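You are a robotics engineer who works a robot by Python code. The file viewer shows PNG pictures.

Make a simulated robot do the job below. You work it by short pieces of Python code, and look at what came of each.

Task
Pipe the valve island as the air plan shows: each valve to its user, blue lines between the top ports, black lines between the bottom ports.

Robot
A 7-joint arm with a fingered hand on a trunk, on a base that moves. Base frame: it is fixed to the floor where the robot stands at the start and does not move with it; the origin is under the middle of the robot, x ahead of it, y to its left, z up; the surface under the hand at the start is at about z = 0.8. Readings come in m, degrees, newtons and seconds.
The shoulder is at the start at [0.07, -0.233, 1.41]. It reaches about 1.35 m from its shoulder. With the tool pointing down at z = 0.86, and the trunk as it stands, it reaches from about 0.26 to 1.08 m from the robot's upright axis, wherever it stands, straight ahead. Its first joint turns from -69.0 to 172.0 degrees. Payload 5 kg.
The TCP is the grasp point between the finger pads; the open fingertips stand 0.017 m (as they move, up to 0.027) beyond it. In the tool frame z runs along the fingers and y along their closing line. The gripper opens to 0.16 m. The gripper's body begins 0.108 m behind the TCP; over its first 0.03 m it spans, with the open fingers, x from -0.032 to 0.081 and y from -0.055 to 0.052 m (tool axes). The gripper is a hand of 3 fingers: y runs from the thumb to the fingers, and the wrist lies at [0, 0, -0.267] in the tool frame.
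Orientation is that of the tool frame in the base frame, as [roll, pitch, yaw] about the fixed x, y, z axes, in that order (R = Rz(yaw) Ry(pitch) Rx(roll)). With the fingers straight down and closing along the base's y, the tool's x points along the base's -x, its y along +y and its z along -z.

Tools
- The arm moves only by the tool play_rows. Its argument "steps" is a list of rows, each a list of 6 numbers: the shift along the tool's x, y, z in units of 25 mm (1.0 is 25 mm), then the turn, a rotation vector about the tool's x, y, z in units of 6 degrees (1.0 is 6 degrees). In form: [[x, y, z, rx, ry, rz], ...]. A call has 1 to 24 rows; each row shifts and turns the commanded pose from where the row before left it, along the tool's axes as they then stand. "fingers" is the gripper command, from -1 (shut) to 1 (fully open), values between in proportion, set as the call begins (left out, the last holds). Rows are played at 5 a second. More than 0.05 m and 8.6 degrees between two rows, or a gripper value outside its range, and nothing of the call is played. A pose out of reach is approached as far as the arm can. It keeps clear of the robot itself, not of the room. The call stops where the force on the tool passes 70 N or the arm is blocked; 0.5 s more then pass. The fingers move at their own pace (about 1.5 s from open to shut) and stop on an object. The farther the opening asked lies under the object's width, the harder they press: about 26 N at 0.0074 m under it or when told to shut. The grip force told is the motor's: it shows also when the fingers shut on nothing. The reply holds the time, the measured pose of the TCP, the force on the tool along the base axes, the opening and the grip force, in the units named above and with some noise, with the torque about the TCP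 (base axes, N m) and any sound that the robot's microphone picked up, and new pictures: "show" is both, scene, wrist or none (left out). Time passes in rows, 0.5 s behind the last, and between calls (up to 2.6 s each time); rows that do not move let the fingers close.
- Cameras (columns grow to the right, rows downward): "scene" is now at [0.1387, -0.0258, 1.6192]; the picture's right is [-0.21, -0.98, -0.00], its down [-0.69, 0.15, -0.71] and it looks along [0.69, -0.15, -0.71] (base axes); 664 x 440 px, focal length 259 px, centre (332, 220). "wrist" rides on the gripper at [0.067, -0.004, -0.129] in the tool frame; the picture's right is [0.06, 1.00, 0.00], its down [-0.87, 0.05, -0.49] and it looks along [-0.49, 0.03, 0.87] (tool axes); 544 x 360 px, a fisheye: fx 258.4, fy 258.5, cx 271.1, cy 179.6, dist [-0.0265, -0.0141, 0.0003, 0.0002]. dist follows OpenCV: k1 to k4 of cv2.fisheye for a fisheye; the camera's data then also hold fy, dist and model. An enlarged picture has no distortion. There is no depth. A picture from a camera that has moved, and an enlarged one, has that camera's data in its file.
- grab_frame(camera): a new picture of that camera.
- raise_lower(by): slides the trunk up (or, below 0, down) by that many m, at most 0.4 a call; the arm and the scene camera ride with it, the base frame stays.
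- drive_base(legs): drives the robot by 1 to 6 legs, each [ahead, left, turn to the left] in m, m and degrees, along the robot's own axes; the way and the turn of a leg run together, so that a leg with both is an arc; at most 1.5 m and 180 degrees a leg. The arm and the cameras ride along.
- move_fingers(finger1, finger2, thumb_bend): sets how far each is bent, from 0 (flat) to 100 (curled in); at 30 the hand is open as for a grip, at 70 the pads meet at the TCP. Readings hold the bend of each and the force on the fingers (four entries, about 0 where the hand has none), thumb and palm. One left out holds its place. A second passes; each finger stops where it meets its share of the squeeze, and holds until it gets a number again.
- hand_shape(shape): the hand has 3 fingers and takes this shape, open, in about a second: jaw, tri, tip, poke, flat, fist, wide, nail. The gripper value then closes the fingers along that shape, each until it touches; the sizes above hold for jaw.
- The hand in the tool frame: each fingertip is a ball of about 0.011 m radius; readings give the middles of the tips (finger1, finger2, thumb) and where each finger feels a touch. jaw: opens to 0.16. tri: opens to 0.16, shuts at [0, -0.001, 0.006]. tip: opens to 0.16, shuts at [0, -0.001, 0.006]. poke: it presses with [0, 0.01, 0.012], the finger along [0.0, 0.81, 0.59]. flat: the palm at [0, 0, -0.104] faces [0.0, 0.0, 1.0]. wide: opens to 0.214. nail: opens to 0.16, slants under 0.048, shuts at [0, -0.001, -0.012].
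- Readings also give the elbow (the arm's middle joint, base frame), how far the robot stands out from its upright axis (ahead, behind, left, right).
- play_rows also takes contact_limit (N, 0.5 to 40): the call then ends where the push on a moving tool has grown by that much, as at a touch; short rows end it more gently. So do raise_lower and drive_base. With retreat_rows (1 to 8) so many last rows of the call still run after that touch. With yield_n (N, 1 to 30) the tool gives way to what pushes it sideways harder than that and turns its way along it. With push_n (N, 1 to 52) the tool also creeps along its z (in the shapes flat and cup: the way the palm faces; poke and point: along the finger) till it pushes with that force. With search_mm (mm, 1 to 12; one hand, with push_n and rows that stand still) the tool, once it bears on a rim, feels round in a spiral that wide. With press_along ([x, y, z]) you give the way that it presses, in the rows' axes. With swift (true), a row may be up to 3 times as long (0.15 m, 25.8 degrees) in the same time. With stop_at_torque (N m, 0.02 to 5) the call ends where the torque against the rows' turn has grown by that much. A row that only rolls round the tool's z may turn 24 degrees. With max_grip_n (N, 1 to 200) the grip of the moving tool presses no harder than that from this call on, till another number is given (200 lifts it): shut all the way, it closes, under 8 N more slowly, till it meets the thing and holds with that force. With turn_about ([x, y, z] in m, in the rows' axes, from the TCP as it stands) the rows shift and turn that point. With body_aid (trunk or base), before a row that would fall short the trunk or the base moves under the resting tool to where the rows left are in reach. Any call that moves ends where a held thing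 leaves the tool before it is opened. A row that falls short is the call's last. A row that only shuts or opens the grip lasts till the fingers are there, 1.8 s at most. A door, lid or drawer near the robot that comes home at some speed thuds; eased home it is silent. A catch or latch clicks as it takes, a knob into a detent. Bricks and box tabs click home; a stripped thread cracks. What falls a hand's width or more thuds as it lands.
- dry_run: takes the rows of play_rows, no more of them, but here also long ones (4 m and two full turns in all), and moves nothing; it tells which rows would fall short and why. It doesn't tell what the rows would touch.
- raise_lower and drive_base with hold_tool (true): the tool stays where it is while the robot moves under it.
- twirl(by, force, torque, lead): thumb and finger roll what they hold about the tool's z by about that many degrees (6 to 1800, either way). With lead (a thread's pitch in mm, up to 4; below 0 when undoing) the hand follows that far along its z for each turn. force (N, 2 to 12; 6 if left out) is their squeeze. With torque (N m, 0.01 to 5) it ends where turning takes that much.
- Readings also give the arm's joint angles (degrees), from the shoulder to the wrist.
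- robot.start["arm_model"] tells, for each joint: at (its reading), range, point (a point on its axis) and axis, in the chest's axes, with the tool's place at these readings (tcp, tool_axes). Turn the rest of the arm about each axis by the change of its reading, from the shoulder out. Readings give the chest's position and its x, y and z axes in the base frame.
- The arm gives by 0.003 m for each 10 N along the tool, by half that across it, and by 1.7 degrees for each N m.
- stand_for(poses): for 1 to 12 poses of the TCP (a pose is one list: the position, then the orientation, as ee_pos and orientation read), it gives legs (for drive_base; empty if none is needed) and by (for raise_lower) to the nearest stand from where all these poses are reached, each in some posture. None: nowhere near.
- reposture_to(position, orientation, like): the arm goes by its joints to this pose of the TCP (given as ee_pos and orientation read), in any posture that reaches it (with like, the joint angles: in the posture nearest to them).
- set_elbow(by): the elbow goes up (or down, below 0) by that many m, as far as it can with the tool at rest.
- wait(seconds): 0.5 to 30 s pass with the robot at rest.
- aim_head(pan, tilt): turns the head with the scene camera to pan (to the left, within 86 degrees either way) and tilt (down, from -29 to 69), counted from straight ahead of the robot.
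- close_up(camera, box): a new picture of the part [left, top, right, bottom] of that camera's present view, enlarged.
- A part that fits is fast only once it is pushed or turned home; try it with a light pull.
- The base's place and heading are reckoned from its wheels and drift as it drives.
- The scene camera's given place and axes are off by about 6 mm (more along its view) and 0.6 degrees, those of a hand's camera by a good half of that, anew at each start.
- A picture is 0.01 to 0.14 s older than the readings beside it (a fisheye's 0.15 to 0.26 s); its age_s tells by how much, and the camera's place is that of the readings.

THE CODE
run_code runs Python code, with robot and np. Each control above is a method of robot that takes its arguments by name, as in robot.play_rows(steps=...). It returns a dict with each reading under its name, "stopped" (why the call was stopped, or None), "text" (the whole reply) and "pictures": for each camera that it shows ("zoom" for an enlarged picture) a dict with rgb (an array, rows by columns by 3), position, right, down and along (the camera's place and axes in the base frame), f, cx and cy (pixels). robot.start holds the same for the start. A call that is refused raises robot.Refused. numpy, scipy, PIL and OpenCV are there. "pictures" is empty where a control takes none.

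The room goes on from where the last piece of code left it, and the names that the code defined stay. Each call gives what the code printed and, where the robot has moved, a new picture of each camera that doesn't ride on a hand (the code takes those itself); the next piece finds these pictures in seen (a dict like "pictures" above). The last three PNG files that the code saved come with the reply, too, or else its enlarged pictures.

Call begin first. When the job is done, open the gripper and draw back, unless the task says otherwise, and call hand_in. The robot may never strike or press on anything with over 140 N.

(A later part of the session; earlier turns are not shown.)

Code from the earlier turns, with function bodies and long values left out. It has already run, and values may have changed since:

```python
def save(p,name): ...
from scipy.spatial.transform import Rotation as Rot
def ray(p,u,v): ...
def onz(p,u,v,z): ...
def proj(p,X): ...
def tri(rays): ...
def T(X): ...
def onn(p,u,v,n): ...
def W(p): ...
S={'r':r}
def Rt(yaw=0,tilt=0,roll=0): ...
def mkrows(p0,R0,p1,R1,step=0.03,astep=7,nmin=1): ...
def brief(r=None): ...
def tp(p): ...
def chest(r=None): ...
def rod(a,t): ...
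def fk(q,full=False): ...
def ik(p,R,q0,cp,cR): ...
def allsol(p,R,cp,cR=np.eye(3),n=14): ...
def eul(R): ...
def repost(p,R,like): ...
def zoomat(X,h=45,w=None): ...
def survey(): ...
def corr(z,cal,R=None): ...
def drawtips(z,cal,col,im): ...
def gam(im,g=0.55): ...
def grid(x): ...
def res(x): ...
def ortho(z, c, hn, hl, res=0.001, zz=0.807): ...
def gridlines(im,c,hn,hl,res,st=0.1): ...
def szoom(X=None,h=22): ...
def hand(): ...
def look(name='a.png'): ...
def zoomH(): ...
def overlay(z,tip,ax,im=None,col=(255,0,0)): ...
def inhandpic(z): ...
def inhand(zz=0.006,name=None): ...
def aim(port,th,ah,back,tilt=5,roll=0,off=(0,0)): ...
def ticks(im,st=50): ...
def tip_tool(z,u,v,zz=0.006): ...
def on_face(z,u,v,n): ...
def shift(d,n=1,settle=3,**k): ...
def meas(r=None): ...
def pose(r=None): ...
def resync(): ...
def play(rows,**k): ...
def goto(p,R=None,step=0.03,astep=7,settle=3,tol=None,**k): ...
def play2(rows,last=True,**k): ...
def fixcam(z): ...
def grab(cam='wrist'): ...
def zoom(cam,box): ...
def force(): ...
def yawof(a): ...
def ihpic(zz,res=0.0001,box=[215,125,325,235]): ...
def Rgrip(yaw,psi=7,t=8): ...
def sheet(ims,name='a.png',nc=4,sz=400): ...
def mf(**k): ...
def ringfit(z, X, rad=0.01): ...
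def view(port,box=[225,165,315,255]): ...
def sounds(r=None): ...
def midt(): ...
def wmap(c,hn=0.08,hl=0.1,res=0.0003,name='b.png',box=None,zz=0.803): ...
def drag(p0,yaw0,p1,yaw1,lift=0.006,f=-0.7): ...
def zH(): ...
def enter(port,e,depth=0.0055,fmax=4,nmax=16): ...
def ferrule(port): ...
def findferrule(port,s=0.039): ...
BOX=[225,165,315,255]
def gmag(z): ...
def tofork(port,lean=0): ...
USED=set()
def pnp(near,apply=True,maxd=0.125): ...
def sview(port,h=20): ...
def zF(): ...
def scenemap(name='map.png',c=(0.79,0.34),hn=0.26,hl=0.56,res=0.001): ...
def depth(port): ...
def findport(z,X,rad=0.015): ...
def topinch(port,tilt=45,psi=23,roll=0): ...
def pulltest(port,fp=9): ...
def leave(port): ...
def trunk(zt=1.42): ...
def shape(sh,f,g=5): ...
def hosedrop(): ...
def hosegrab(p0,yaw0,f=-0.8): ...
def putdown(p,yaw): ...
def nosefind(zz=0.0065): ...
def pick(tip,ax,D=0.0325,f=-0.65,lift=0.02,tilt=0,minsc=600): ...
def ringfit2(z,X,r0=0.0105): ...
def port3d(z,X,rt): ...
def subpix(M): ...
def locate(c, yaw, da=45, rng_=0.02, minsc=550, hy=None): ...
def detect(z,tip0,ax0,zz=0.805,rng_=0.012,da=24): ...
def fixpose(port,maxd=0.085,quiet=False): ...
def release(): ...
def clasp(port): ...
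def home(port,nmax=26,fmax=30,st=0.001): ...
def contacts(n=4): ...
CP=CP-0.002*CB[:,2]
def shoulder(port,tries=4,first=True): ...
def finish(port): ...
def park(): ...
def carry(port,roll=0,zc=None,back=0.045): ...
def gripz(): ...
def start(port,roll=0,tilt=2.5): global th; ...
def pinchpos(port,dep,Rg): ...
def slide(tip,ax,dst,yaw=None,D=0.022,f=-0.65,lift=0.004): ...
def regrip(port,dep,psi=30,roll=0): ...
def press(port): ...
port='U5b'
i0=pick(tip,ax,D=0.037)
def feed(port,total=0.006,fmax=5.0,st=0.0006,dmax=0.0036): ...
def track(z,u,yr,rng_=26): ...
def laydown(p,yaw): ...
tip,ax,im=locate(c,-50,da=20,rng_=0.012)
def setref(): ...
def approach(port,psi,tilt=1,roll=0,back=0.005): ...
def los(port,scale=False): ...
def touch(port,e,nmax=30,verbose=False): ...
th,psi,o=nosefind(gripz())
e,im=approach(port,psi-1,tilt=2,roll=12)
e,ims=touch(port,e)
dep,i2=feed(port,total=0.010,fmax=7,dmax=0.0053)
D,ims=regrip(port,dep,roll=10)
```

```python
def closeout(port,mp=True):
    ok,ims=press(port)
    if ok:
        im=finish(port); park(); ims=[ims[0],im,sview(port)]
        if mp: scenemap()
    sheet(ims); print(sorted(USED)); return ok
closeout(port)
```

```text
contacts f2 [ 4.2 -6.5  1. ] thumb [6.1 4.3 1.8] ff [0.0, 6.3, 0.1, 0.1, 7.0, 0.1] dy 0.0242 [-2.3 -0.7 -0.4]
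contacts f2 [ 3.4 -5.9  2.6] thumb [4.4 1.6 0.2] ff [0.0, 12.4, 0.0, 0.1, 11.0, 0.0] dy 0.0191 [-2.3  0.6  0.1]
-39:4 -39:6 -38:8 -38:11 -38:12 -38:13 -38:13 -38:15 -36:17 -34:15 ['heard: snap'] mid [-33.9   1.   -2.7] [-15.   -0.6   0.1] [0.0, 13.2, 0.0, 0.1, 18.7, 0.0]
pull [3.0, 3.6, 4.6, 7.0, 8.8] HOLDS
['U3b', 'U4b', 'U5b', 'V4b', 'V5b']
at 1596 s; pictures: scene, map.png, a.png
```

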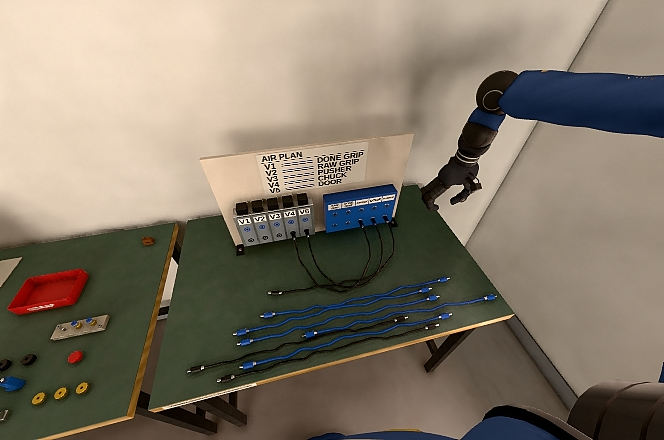

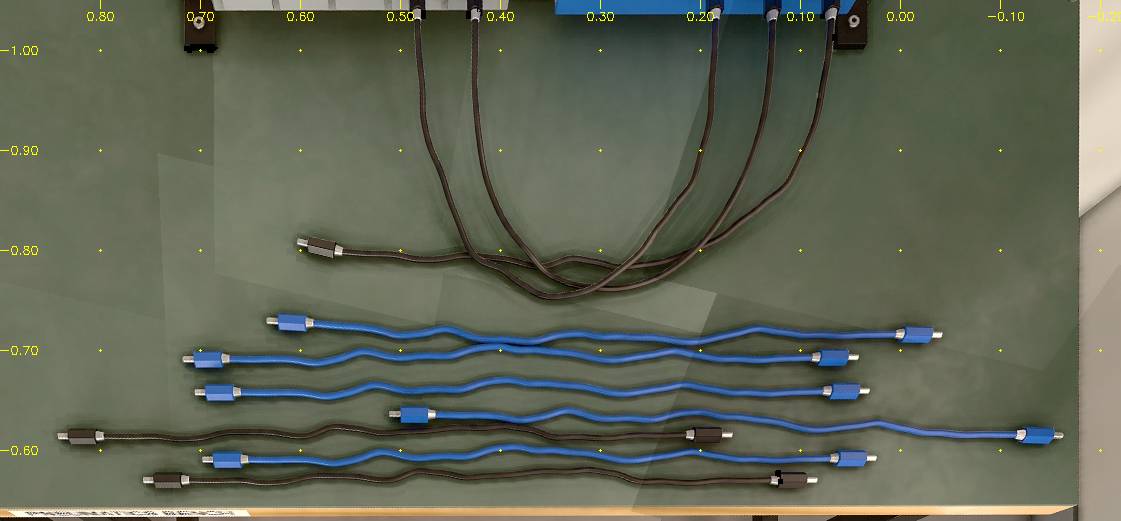

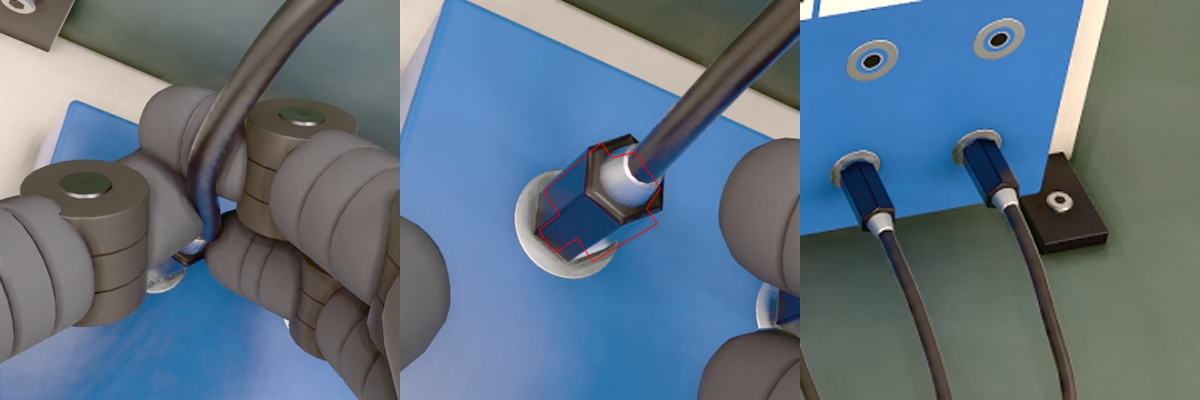

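```python
def start(port,roll=0,tilt=2.5):
    global th
    th,psi,o=nosefind(gripz()); 
    if S['noselen']>10 or S['noselen']<6.5 or abs(psi)>12: sheet([o[:400],zH()]); raise RuntimeError('bad grip')
    e,im=approach(port,psi-1,tilt=tilt,roll=roll); e,ims=touch(port,e)
    sl=los(port)[1]
    if abs(sl[1])>9 or np.hypot(e[1],e[2])>0.0014: sheet([o[:400],im]+ims[-2:]); raise RuntimeError('off at touch')
    dep,i2=feed(port,total=0.010,fmax=7,dmax=0.0053)
    return dep,[o[:400],ims[-1],i2[-1],zH()]
port='V3b'
goto([0.82,0.42,1.0],Rt(40),settle=0)
tip,ax,im=locate((0.803,0.572),77); i0=pick(tip,ax,D=0.037); carry(port,roll=-9); dep,ims=start(port,roll=-9); sheet([i0]+ims+[sview(port)],nc=3)
```

```text
located [0.8117 0.5902 0.805 ] 77.0 1237
STOPPED stopped in row 6: the force on the tool changed by as much as was asked; the commanded pos
down [0.8039 0.5557 0.7989] score 1211
tips [[0.0142, 0.0067, -0.0107], [-0.0149, 0.0158, -0.0113], [-0.0004, -0.0192, -0.0128]] ff [0.0, 2.1, 0.0, 0.1, 4.3, 0.0] gap 0.0062 5.3 {'touch': [None, [-0.0153, 0.0073, -0.0081], [0.001, -0.0102, -0.0083]]}
tips [[0.0142, 0.0067, -0.0107], [-0.0149, 0.0158, -0.0113], [0.0006, -0.018, -0.0127]] ff [0.0, 2.1, 0.0, 0.1, 4.0, 0.0] gap 0.0062 5.6 {'touch': [None, [-0.0164, 0.0079, -0.0085], [0.0009, -0.0103, -0.0078]]}
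nose [ 0.0342 -0.0004  0.008 ] yaw 5.0 score 380
nose length seen 8.9
ref -3.1 -55.1 55 97 90
aligned [ 4.7 -0.2 -1. ] (0.0, -0.4, 1) [-0.1  0.1 -0.4] (np.float64(0.004728475777263541), 99)
1.0,0.1,1.1 | 0.6,-0.3,0.2 | 0.2,0.4,-0.4 | -0.2,0.4,-0.5 | -0.6,-0.2,0.6
touch [-0.6 -0.2  0.6] (0.0, -10.9, -1) [-0.5 -0.1  0.1] 0.1 -0.6 104
Traceback (most recent call last):
  File "code141", line 12, in <module>
    tip,ax,im=locate((0.803,0.572),77); i0=pick(tip,ax,D=0.037); carry(port,roll=-9); dep,ims=start(port,roll=-9); sheet([i0]+ims+[sview(port)],nc=3)
                                                                                              ~~~~~^^^^^^^^^^^^^^
  File "code141", line 7, in start
    if abs(sl[1])>9 or np.hypot(e[1],e[2])>0.0014: sheet([o[:400],im]+ims[-2:]); raise RuntimeError('off at touch')
                                                                                 ^^^^^^^^^^^^^^^^^^^^^^^^^^^^^^^^^^
RuntimeError: off at touch
at 1639 s; pictures: scene, a.png
```

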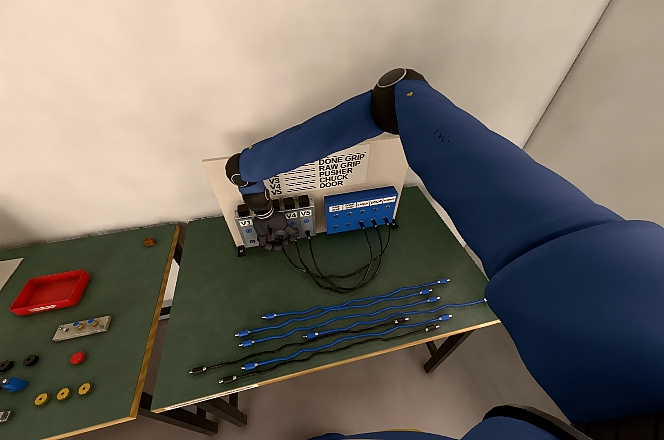

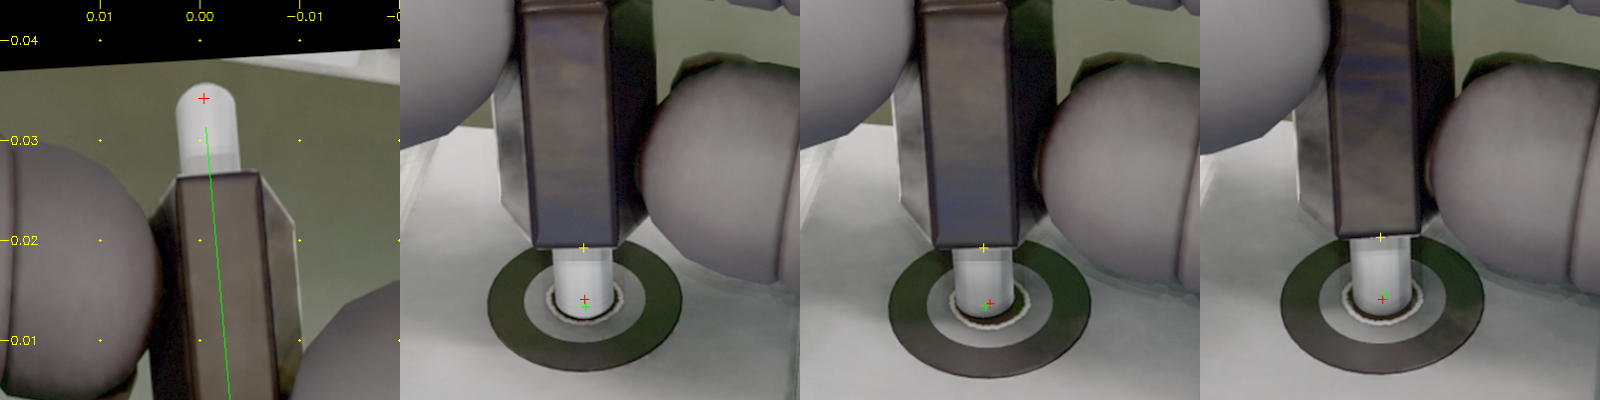

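```python
def pivot(dt):
    p,R=pose(); t=p+R@th; R2=Rot.from_euler('y',-dt,degrees=True).as_matrix()@R
    goto(t-R2@th,R2,step=0.001,astep=0.8,settle=4); d=R2@(th-CP); S['los']=d/d[0]
e,sl,i0=los(port); pivot(-3); e,sl,im=los(port); print((e*1000).round(1),sl,(force()-S['f0']).round(1),S['en']); hand(); sheet([i0,im,zH(),sview(port)])
```

```text
[-0.6 -0.1  1.9] (0.0, -12.0, -3) [0.  0.1 0.2] (np.float64(0.00012798310033490523), 101)
tips [[0.0155, 0.0056, -0.0108], [-0.0151, 0.0151, -0.0119], [0.0001, -0.017, -0.0132]] ff [0.0, 2.1, 0.1, 0.0, 5.6, 0.0] gap 0.0032 4.8 {'touch': [None, [-0.016, 0.0068, -0.008], [0.0006, -0.0082, -0.0044]]}
at 1641 s; pictures: scene, a.png
```

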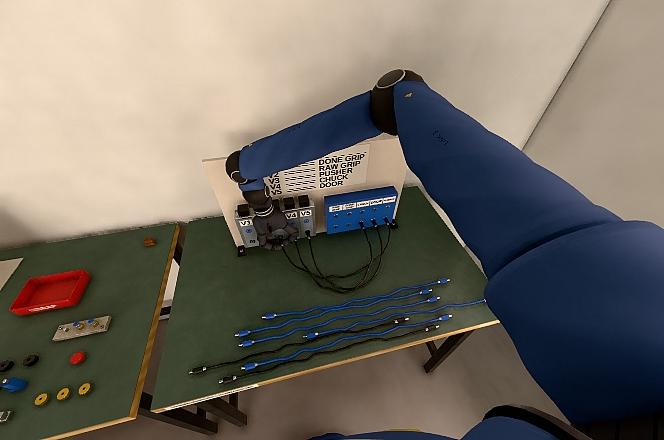

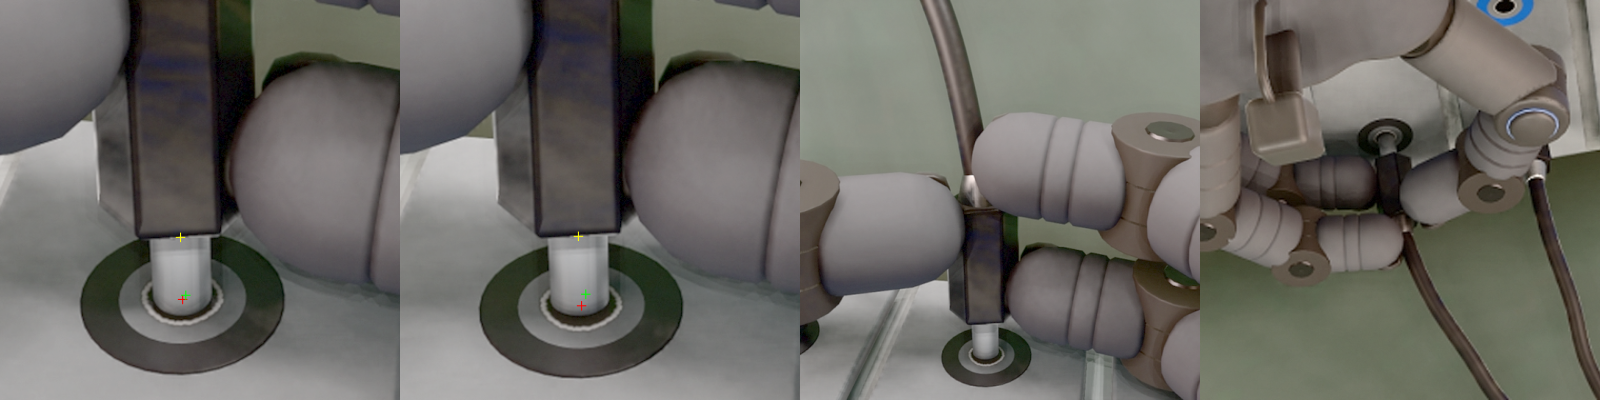

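```python
x0,y0,u,v=S['ref']; S['ref']=(x0,y0,u-3,v+7)
dep,i2=feed(port,total=0.010,fmax=7,dmax=0.0053); sheet([i2[len(i2)//2],i2[-1],zH(),sview(port)])
```

```text
feed 0.5:0.7N(0,-11) 0.5:0.3N(0,-11) 0.5:1.0N(0,-11) 0.9:2.5N(0,-12) 1.2:3.7N(0,-14) 1.6:6.4N(0,-16) 2.0:7.1N(0,-17) [-7.1  0.2 -0.4] [0.0, 3.3, 0.0, 0.1, 6.3, 1.1]
at 1649 s; pictures: scene, a.png
```

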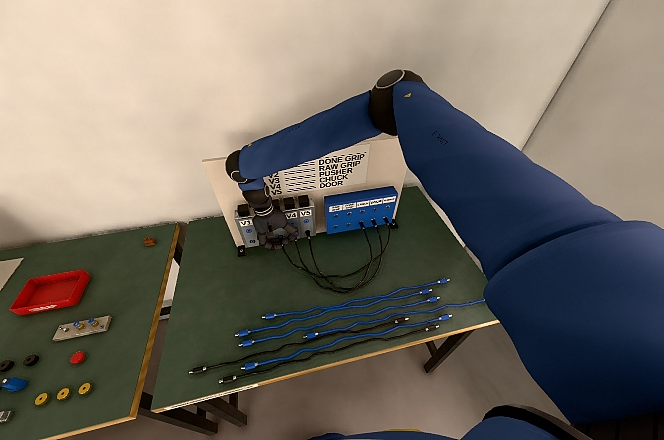

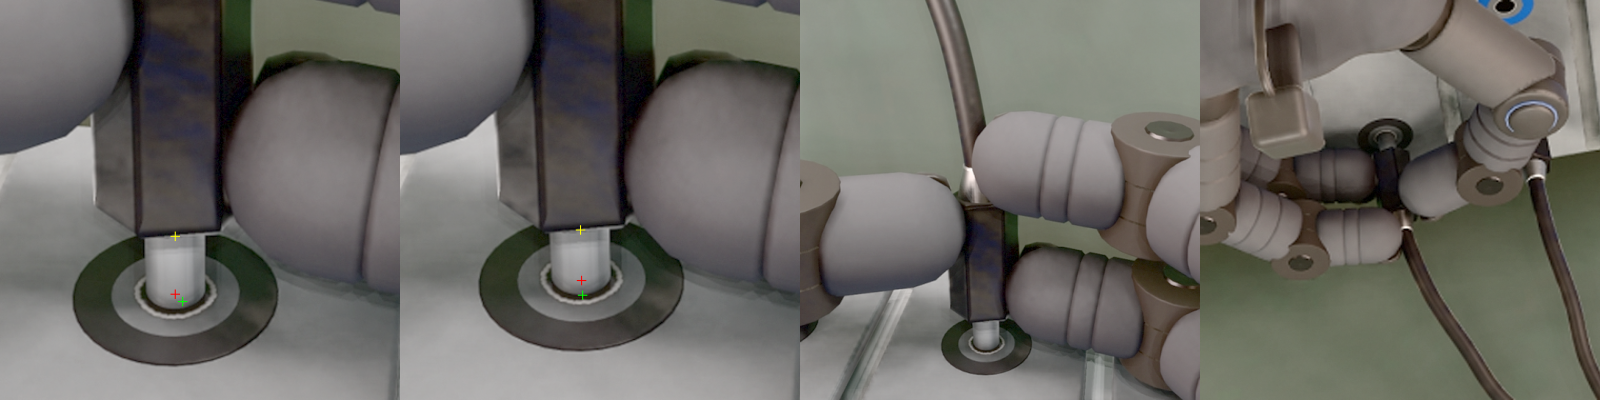

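```python
def lean(dt,x=-0.010):
    p,R=pose(); a=np.array([x,th[1],th[2]]); t=p+R@a; R2=Rot.from_euler('y',-dt,degrees=True).as_matrix()@R
    goto(t-R2@a,R2,step=0.001,astep=0.8,settle=4); d=R2@(th-CP); S['los']=d/d[0]
ims=[]
for i in range(2):
    lean(1.7); e,sl,im=los(port); ims.append(im); print((e*1000).round(1),sl,(force()-S['f0']).round(1),S['r']['finger forces'])
sheet(ims+[zH(),sview(port)])
```

```text
[-4.8  0.2 -3. ] (0.0, -20.1, 5) [-4.2  1.5  0.4] [0.0, 3.9, 0.0, 0.0, 5.8, 0.0]
[-4.7 -0.  -3.2] (0.0, -21.7, 3) [-4.5 -0.  -0.2] [0.0, 2.6, 0.1, 0.1, 6.3, 0.0]
at 1652 s; pictures: scene, a.png
```

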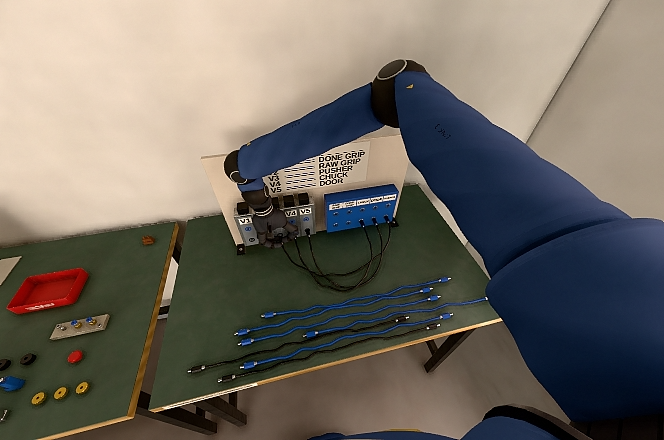

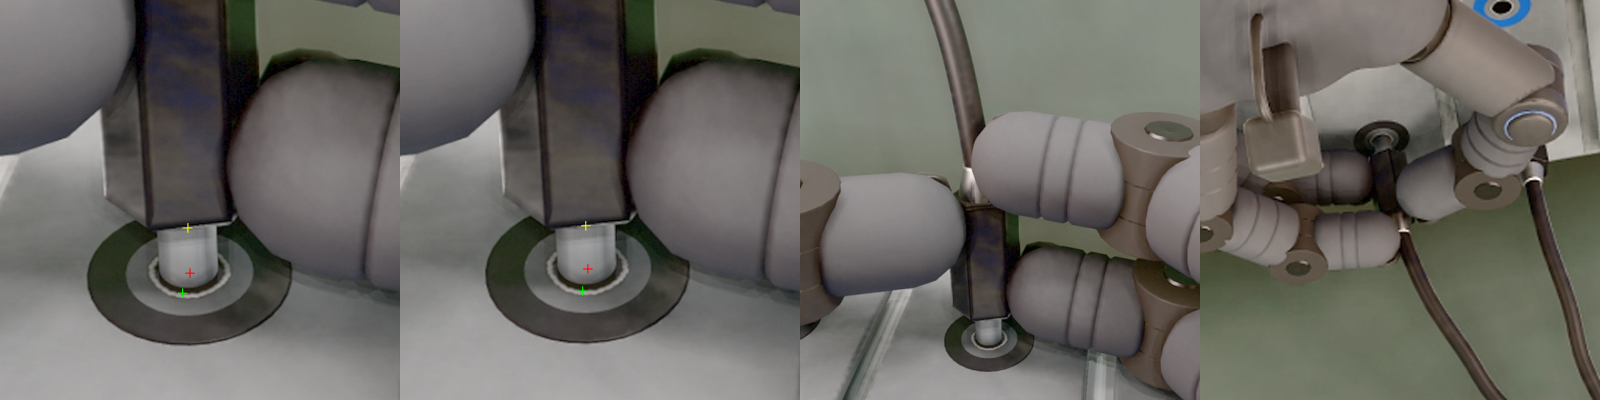

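```python
dep,i2=feed(port,total=0.008,fmax=7,dmax=0.0060); sheet([i2[len(i2)//2],i2[-1],zH(),sview(port)])
```

```text
feed 3.2:6.6N(0,-23) 3.3:7.0N(0,-24) [-7.   0.4 -0.3] [0.0, 3.1, 0.1, 0.0, 5.9, 0.2]
at 1654 s; pictures: scene, a.png
```

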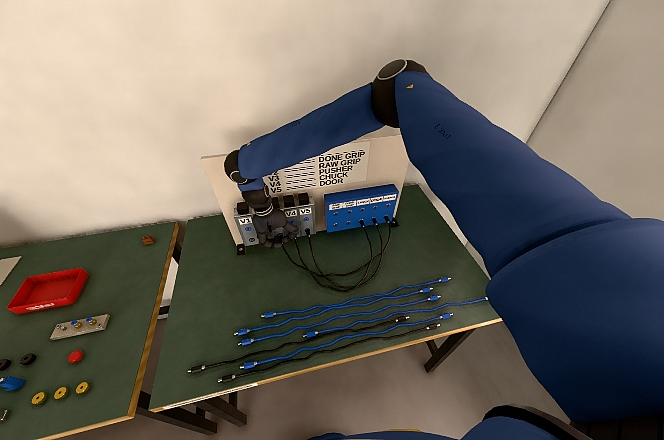

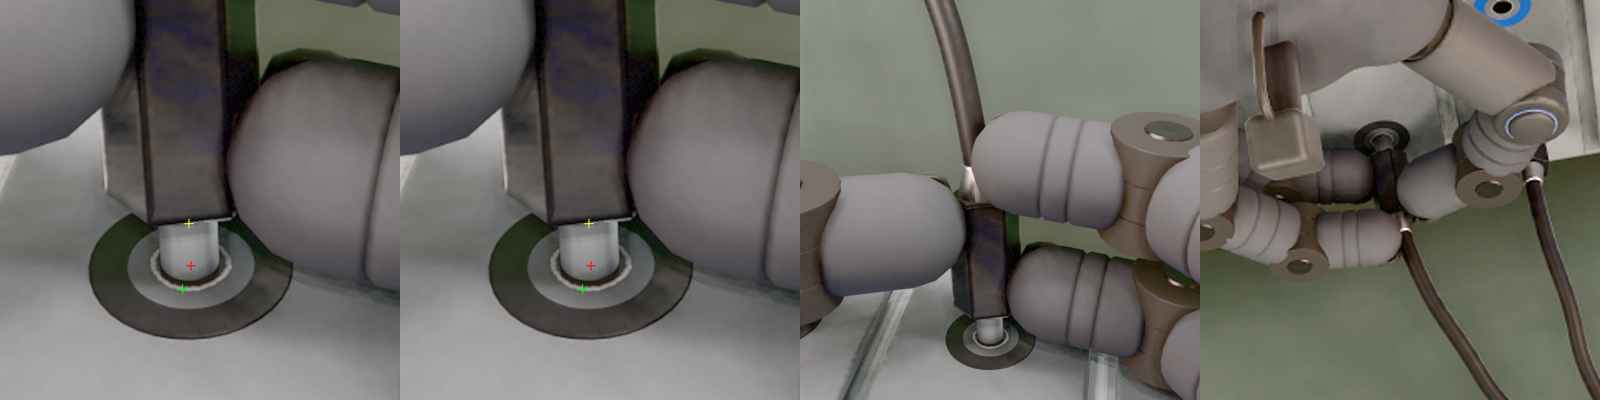

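```python
ims=[]
for i in range(4):
    shift([0.0,0,0.0007],settle=4); e,sl,im=los(port); ims.append(im); f=force()-S['f0']; print(round(e[2]/S['los'][2]*1000,1),sl,f.round(1),S['r']['finger forces'],meas()[0])
    if f[2]<-2: break
sheet(ims+[zH(),sview(port)],nc=3)
```

```text
3.4 (0.0, -25.1, 5) [-7.1 -0.  -0.7] [0.0, 2.7, 0.0, 0.1, 6.1, 0.1] [0.9724 0.5263 0.8657]
4.0 (0.0, -28.7, 6) [-6.6 -0.5 -0.4] [0.0, 2.2, 0.0, 0.0, 6.0, 0.0] [0.9712 0.5264 0.8658]
5.2 (0.0, -32.8, 5) [-6.5 -0.5 -0.8] [0.1, 2.7, 0.0, 0.0, 5.9, 0.0] [0.9734 0.5262 0.8679]
5.3 (0.0, -32.8, 5) [-6.4 -0.3 -0.8] [0.0, 2.6, 0.1, 0.1, 6.0, 0.0] [0.9734 0.5261 0.868 ]
at 1658 s; pictures: scene, a.png
```

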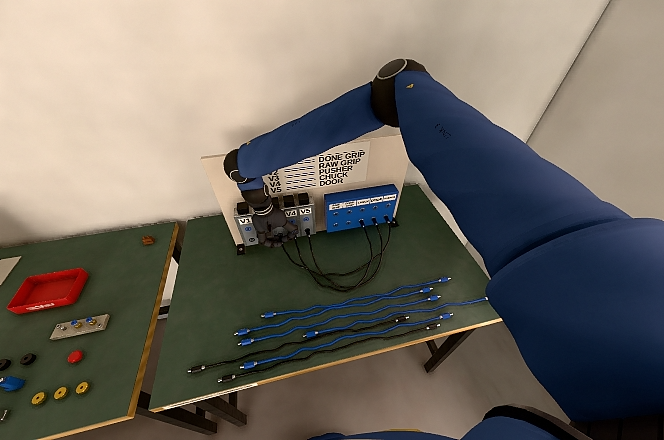

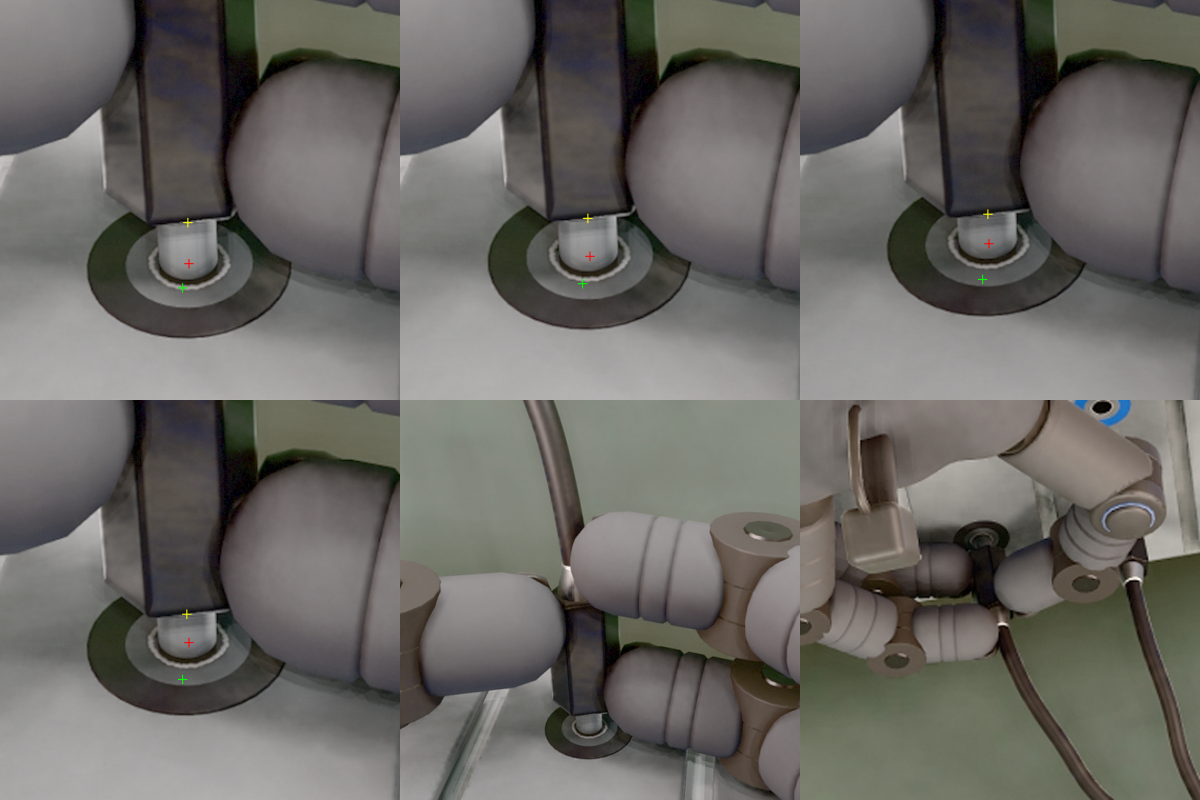

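```python
def gap_px():
    z=zoom('wrist',BOX); return proj(z,S['c'])[0][1]-S['last'][1]
ims=[]
for i in range(5):
    f=force()-S['f0']; shift([0.0005 if f[0]>-6.8 else 0,np.clip(f[1]*0.0003,-0.0004,0.0004),0.0005 if i<3 else 0],settle=4); e,sl,im=los(port); ims.append(im); f=force()-S['f0']; g=gap_px(); print(round(g,1),sl,f.round(1),S['r']['finger forces'],meas()[0])
    if f[2]<-2 or g<17 or sl[1]<-48: break
sheet(ims[-3:]+[zH(),sview(port)],nc=3)
```

```text
19.8 (0.0, -35.6, 5) [-3.9 -0.  -1.5] [0.0, 3.4, 0.1, 0.1, 5.4, 0.1] [0.9721 0.5266 0.8686]
19.7 (0.0, -35.5, 6) [-3.4  0.9 -1.5] [0.0, 3.7, 0.0, 0.1, 5.2, 0.0] [0.9721 0.5264 0.8686]
17.8 (0.0, -39.1, 10) [-5.4  0.9 -2. ] [0.0, 4.6, 0.0, 0.0, 5.0, 0.1] [0.9727 0.5256 0.8691]
at 1662 s; pictures: scene, a.png
```

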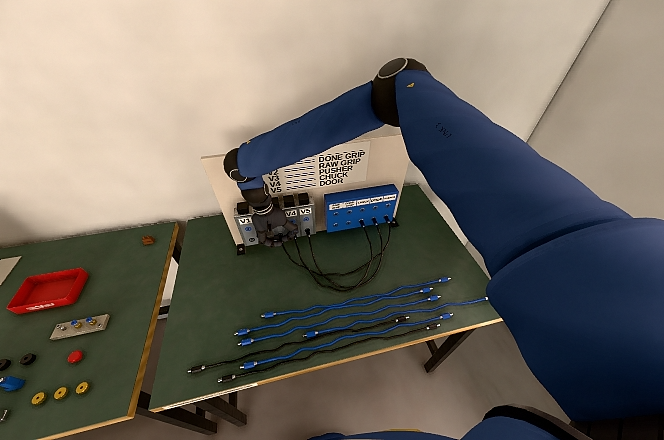

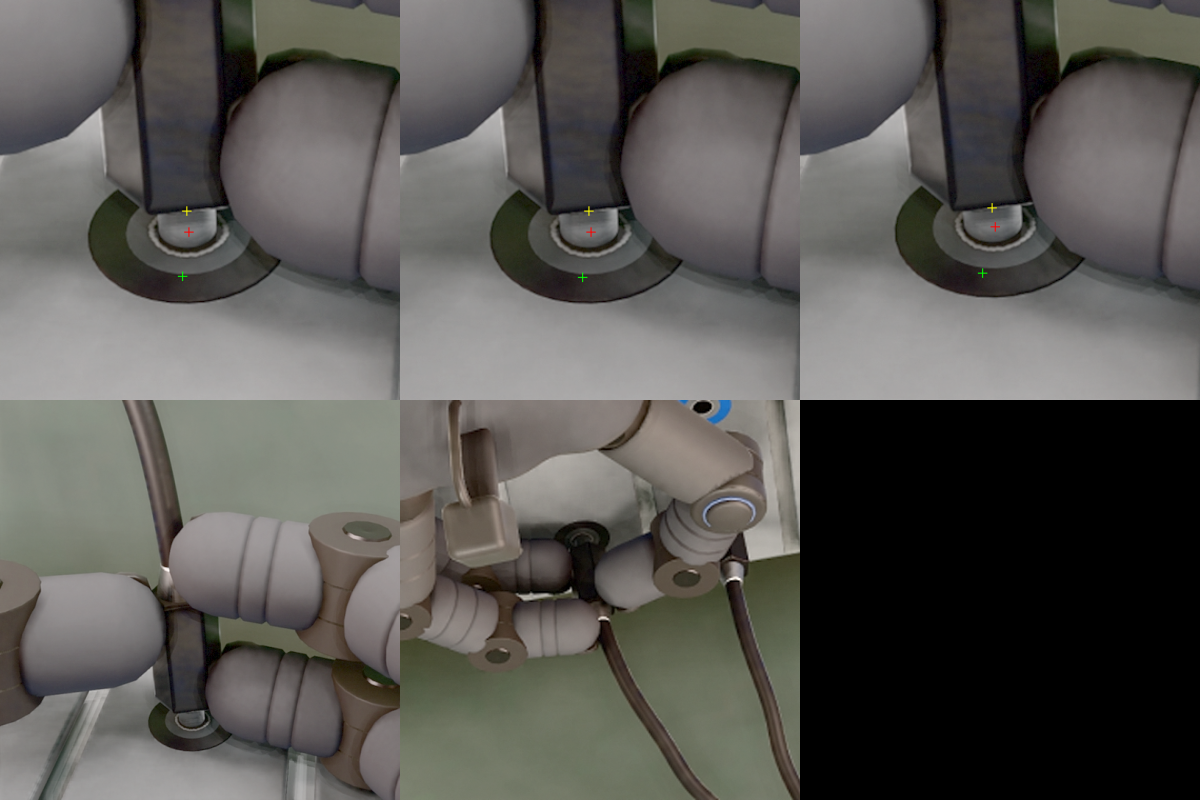

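```python
shift([0,0,-0.0005]); dep=0.0048
D,ims=regrip(port,dep); sheet(ims,nc=3)
```

```text
fix [-1.1 -0.2 -0.3] [('V2t', 119), ('V3b', 89), ('V3t', 120), ('V4b', 85)] [0.2 0.1 0.1 0.1]
fix [-1.8 -0.1  0.2] [('V2t', 118), ('V3b', 88), ('V3t', 120), ('V4b', 84)] [0.3 0.2 0.2 0.2]
fix [ 1.1  0.8 -0.2] [('V2b', 87), ('V2t', 119), ('V3b', 83), ('V3t', 120)] [0.3 0.2 0.1 0.2]
[-0.1  0.1 -0.1]
contacts f2 [ 3.7 -8.5 -2.4] thumb [ 3.9  9.2 -0.6] ff [0.0, 1.2, 0.0, 0.1, 2.5, 0.1] dy 0.0294 [-0.3 -0.2  0.4]
  mid [-38.2  -0.3   1.3]
at 1688 s; pictures: scene, a.png
```

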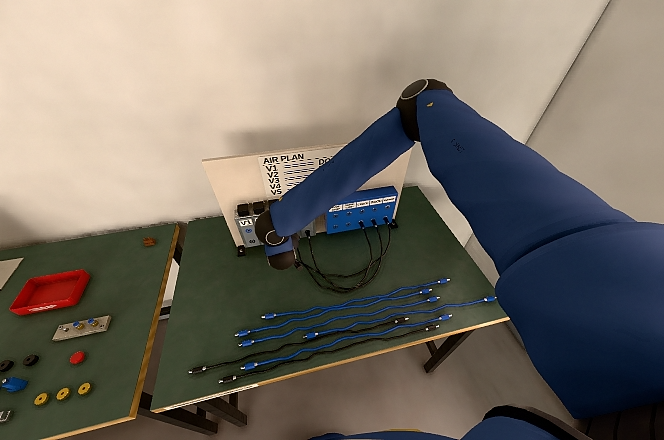

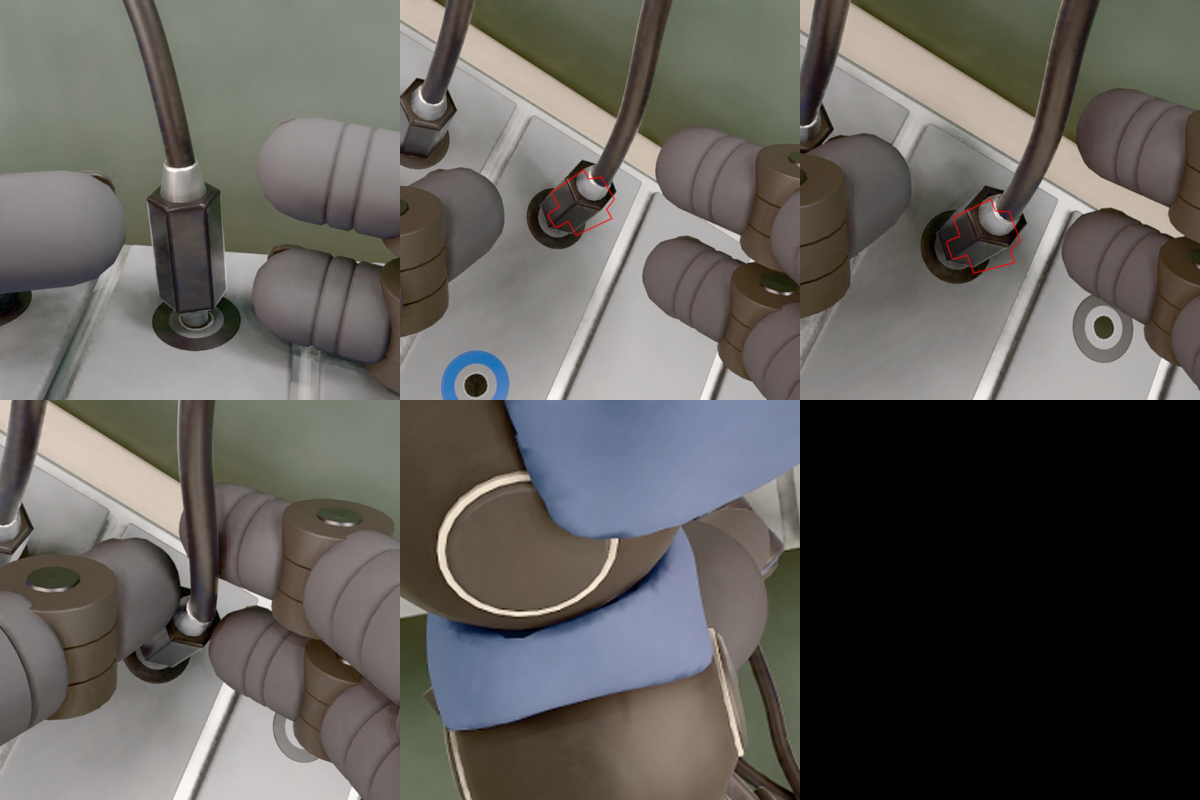

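```python
closeout(port)
```

```text
contacts f2 [ 3.2 -8.6 -2.5] thumb [ 4.2  8.3 -0.8] ff [0.0, 2.2, 0.0, 0.0, 3.5, 0.0] dy 0.0289 [-0.1 -0.2  0.4]
contacts f2 [ 3.6 -8.5 -2.7] thumb [ 4.1  8.8 -0.6] ff [0.1, 2.3, 0.1, 0.0, 3.5, 0.0] dy 0.0289 [-0.6  0.2  0.2]
-38:3 -39:5 -39:6 -38:8 -38:10 -37:11 -37:14 -37:15 -36:17 -36:17 -36:19 -36:20 -36:22 -36:22 -35:24 -36:26 -32:23 ['heard: snap'] mid [-32.4   1.    2.6] [-23.    1.2   0.8] [0.0, 15.6, 0.0, 0.0, 20.7, 0.0]
pose differs [ 0.009   0.001  -0.0003] [-0.0229 -0.1322  0.27  ]
pull [2.2, 5.1, 7.0, 8.9] HOLDS
['U3b', 'U4b', 'U5b', 'V3b', 'V4b', 'V5b']
at 1736 s; pictures: scene, map.png, a.png
```

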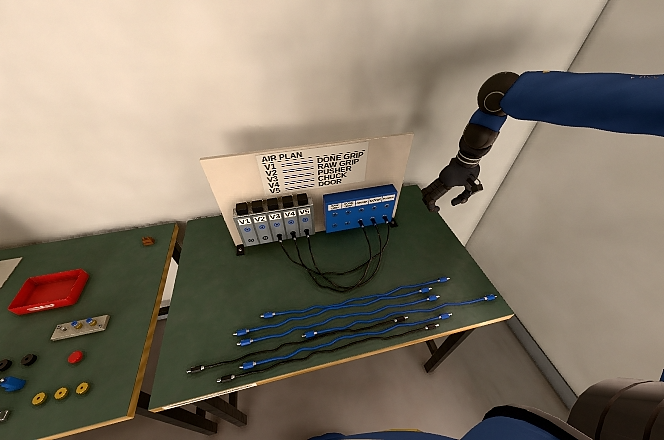

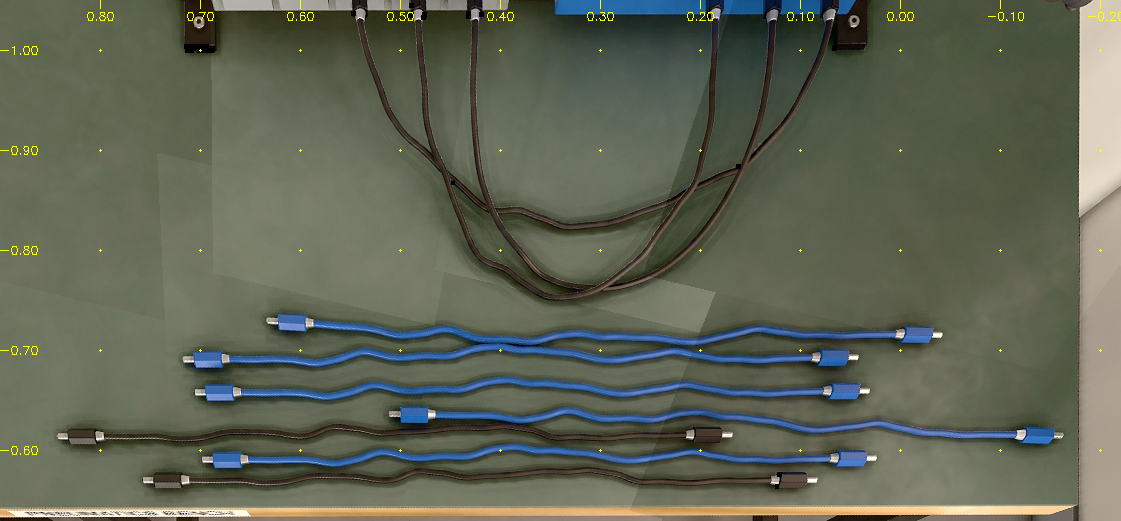

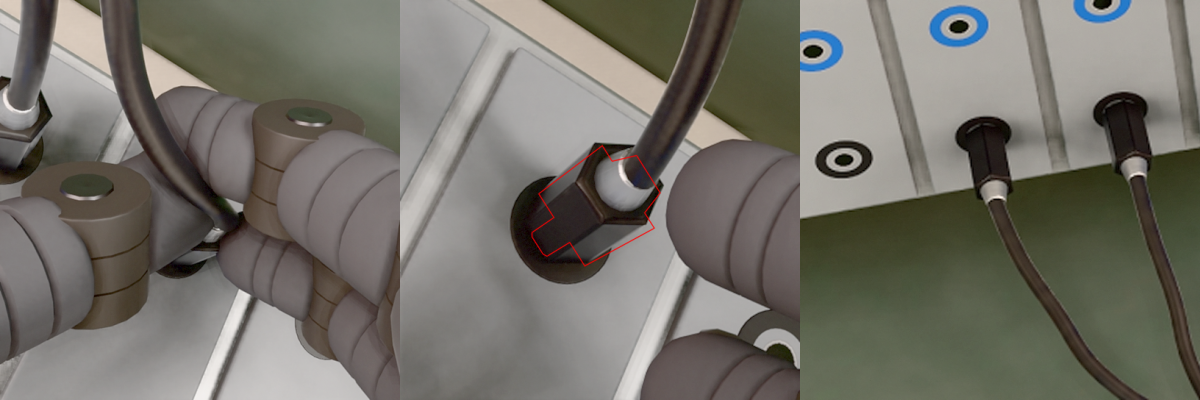

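```python
goto([0.72,0.55,1.0],Rt(50),settle=0)
tip,ax,im=locate((0.614,0.808),90); i0=pick(tip,ax,D=0.034,lift=0.02)
p,R=pose(); goto([p[0]+0.01,p[1]-0.025,0.92],R,step=0.012,settle=0); goto([0.775,p[1]-0.035,0.92],Rt(72),step=0.012,astep=3,settle=0)
goto([0.785,p[1]-0.028,0.82],Rt(70),step=0.012,settle=0); goto([0.785,p[1]-0.026,0.796],step=0.003,contact_limit=2.5); play([[0]*6]*5,fingers=-0.6,max_grip_n=20); shift([0,0,0.06],n=4,settle=0)
i1=zH(); goto([0.75,0.5,1.0],Rt(40),settle=0); park(); sheet([i0,i1]); _=scenemap()
```

```text
located [0.6191 0.826  0.805 ] 91.0 1165
STOPPED stopped in row 6: the force on the tool changed by as much as was asked; the commanded pos
down [0.6184 0.794  0.7994] score 1171
tips [[0.0146, 0.0081, -0.0105], [-0.0152, 0.0137, -0.0121], [0.0, -0.0173, -0.0138]] ff [1.1, 1.2, 0.1, 0.0, 3.6, 0.1] gap 0.0041 3.3 {'touch': [[0.0069, 0.0043, -0.0074], [-0.0191, 0.006, -0.0026], [0.0007, -0.0078, -0.0081]]}
STOPPED stopped in row 8: the force on the tool changed by as much as was asked; the commanded pos
at 1783 s; pictures: scene, a.png, map.png
```

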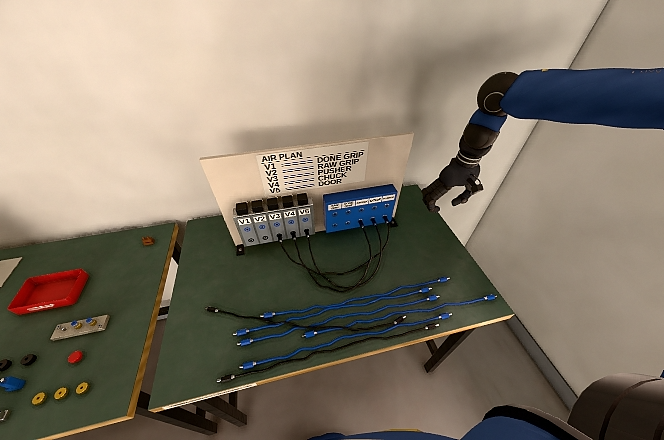

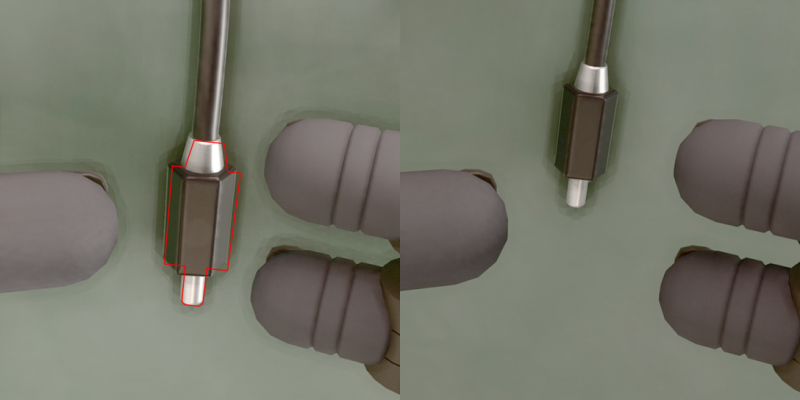

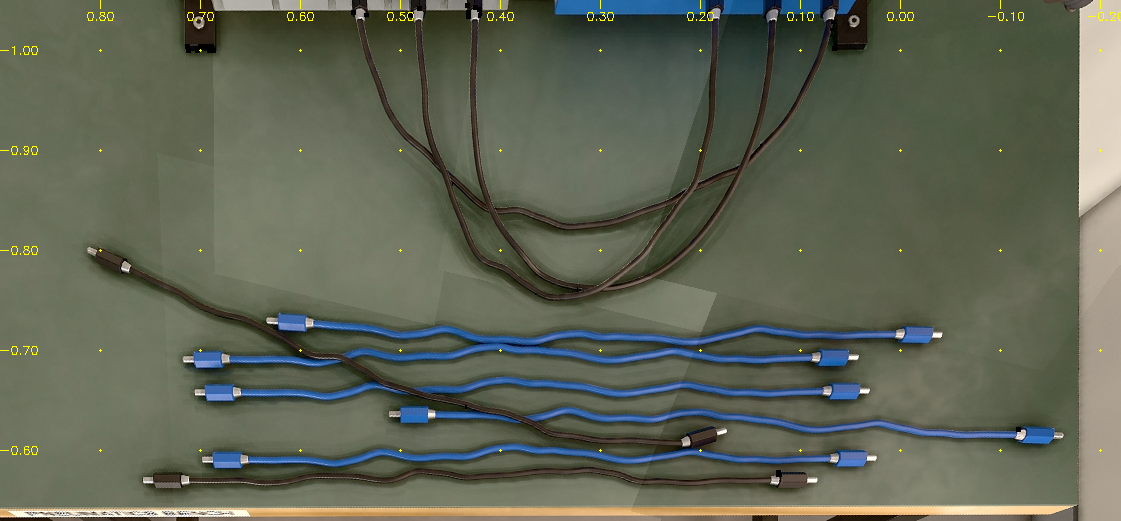

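```python
goto([0.70,0.10,0.98],Rt(-60),settle=0); goto([0.615,0.19,0.90],Rt(-90),fingers=0.2,max_grip_n=20)
z=wmap((0.615,0.165),0.075,0.11,res=0.00025,box=[150,40,390,280]); print(S['r']['joint angles'])
```

```text
pose differs [-0.0066 -0.0005  0.002 ] [ 0.1007 -0.1997  0.4002]
[95.8, 58.3, -125.6, 139.9, -67.1, -21.0, 165.5]
at 1786 s; pictures: scene, b.png
```

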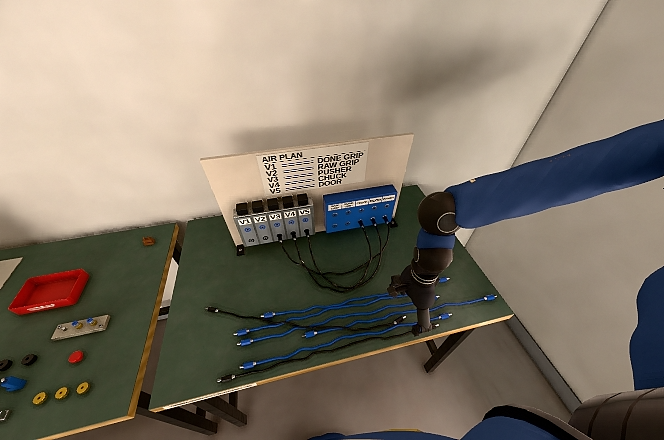

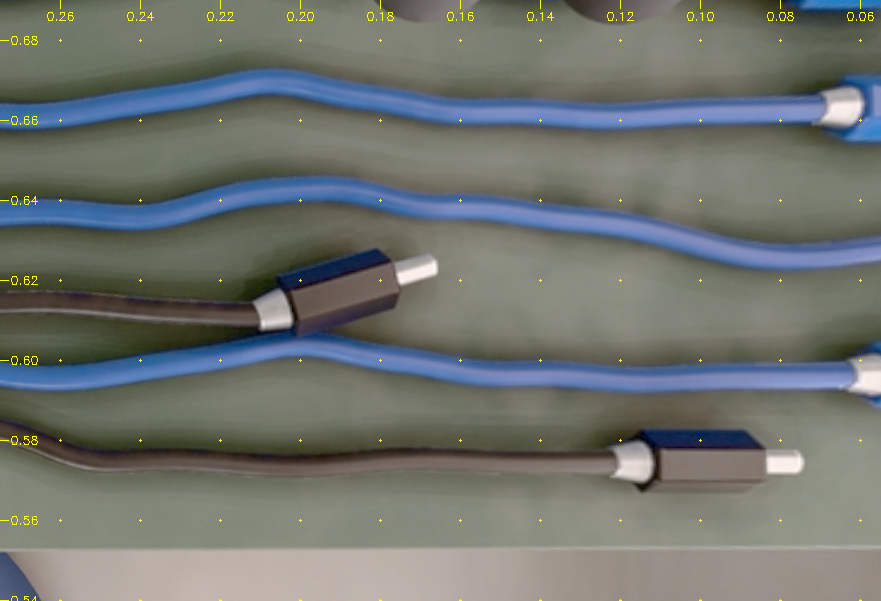

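```python
S['r']=robot.hand_shape(shape='jaw')
for f in (-1,-0.9,-0.8,-0.7,-0.6,-0.5):
    play([[0]*6]*(8 if f==-1 else 3),fingers=f,max_grip_n=10); print(f,S['r']['fingertips'],S['r']['finger_gap'])
play([[0]*6]*4,fingers=-0.98); print(S['r']['fingertips'])
```

```text
-1 [[0.0158, 0.0047, 0.0055], [-0.0151, 0.0041, 0.0048], [-0.0001, -0.0077, 0.0031]] 0.0001
-0.9 [[0.0149, 0.0136, 0.0063], [-0.015, 0.0138, 0.0054], [0.001, -0.0155, 0.0045]] 0.0074
-0.8 [[0.0152, 0.0183, 0.0062], [-0.0145, 0.0175, 0.0062], [0.0003, -0.0198, 0.0047]] 0.0151
-0.7 [[0.0148, 0.0229, 0.0066], [-0.0151, 0.0232, 0.0055], [-0.0003, -0.0242, 0.0044]] 0.023
-0.6 [[0.0146, 0.0255, 0.0067], [-0.0156, 0.0259, 0.0058], [-0.0002, -0.0281, 0.0049]] 0.031
-0.5 [[0.0145, 0.0305, 0.0062], [-0.0147, 0.0302, 0.0052], [0.0001, -0.0319, 0.005]] 0.0383
[[0.0151, 0.0068, 0.005], [-0.0146, 0.0071, 0.0048], [-0.0003, -0.005, 0.0038]]
at 1802 s; pictures: scene
```

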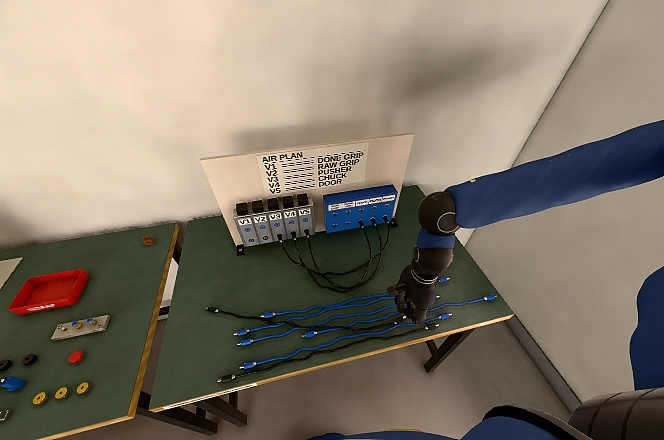

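```python
goto([0.6165,0.132,0.84],Rt(-90),step=0.012); goto([0.6165,0.132,0.822],step=0.006,settle=1,contact_limit=4)
shift([0,0,-0.012],n=8,settle=1,contact_limit=2); print(pose()[0],force().round(1)); i0=zH()
shift([0,0,0.0006]); 
for f in (-0.85,-0.72,-0.6): play([[0]*6]*3,fingers=f,max_grip_n=10)
print(force().round(1),S['r']['finger forces']); i1=zH()
p,R=pose(); goto([0.6195,0.15,p[2]],step=0.004,settle=0,contact_limit=4); goto([0.619,0.208,p[2]],step=0.004,contact_limit=4); i2=zH(); print(force().round(1),S['r']['finger forces'])
shift([0,0,0.06],n=6); S['r']=robot.hand_shape(shape='nail'); goto([0.615,0.19,0.90],Rt(-90),fingers=0.2,max_grip_n=20)
sheet([i0,i1,i2]); z=wmap((0.615,0.165),0.075,0.11,res=0.00025,box=[150,40,390,280])
```

```text
STOPPED stopped in row 4: the force on the tool changed by as much as was asked; the commanded pos
[0.619  0.1321 0.8176] [-0.3 -0.1  1.4]
[ 0.1 -0.2  0.2] [0.2, 0.0, 0.0, 0.0, 0.0, 0.1]
STOPPED stopped in row 4: the force on the tool changed by as much as was asked; the commanded pos
STOPPED stopped in row 5: the force on the tool changed by as much as was asked; the commanded pos
[0.3 0.1 1.8] [0.9, 0.5, 0.1, 0.0, 0.0, 0.0]
at 1819 s; pictures: scene, a.png, b.png
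```

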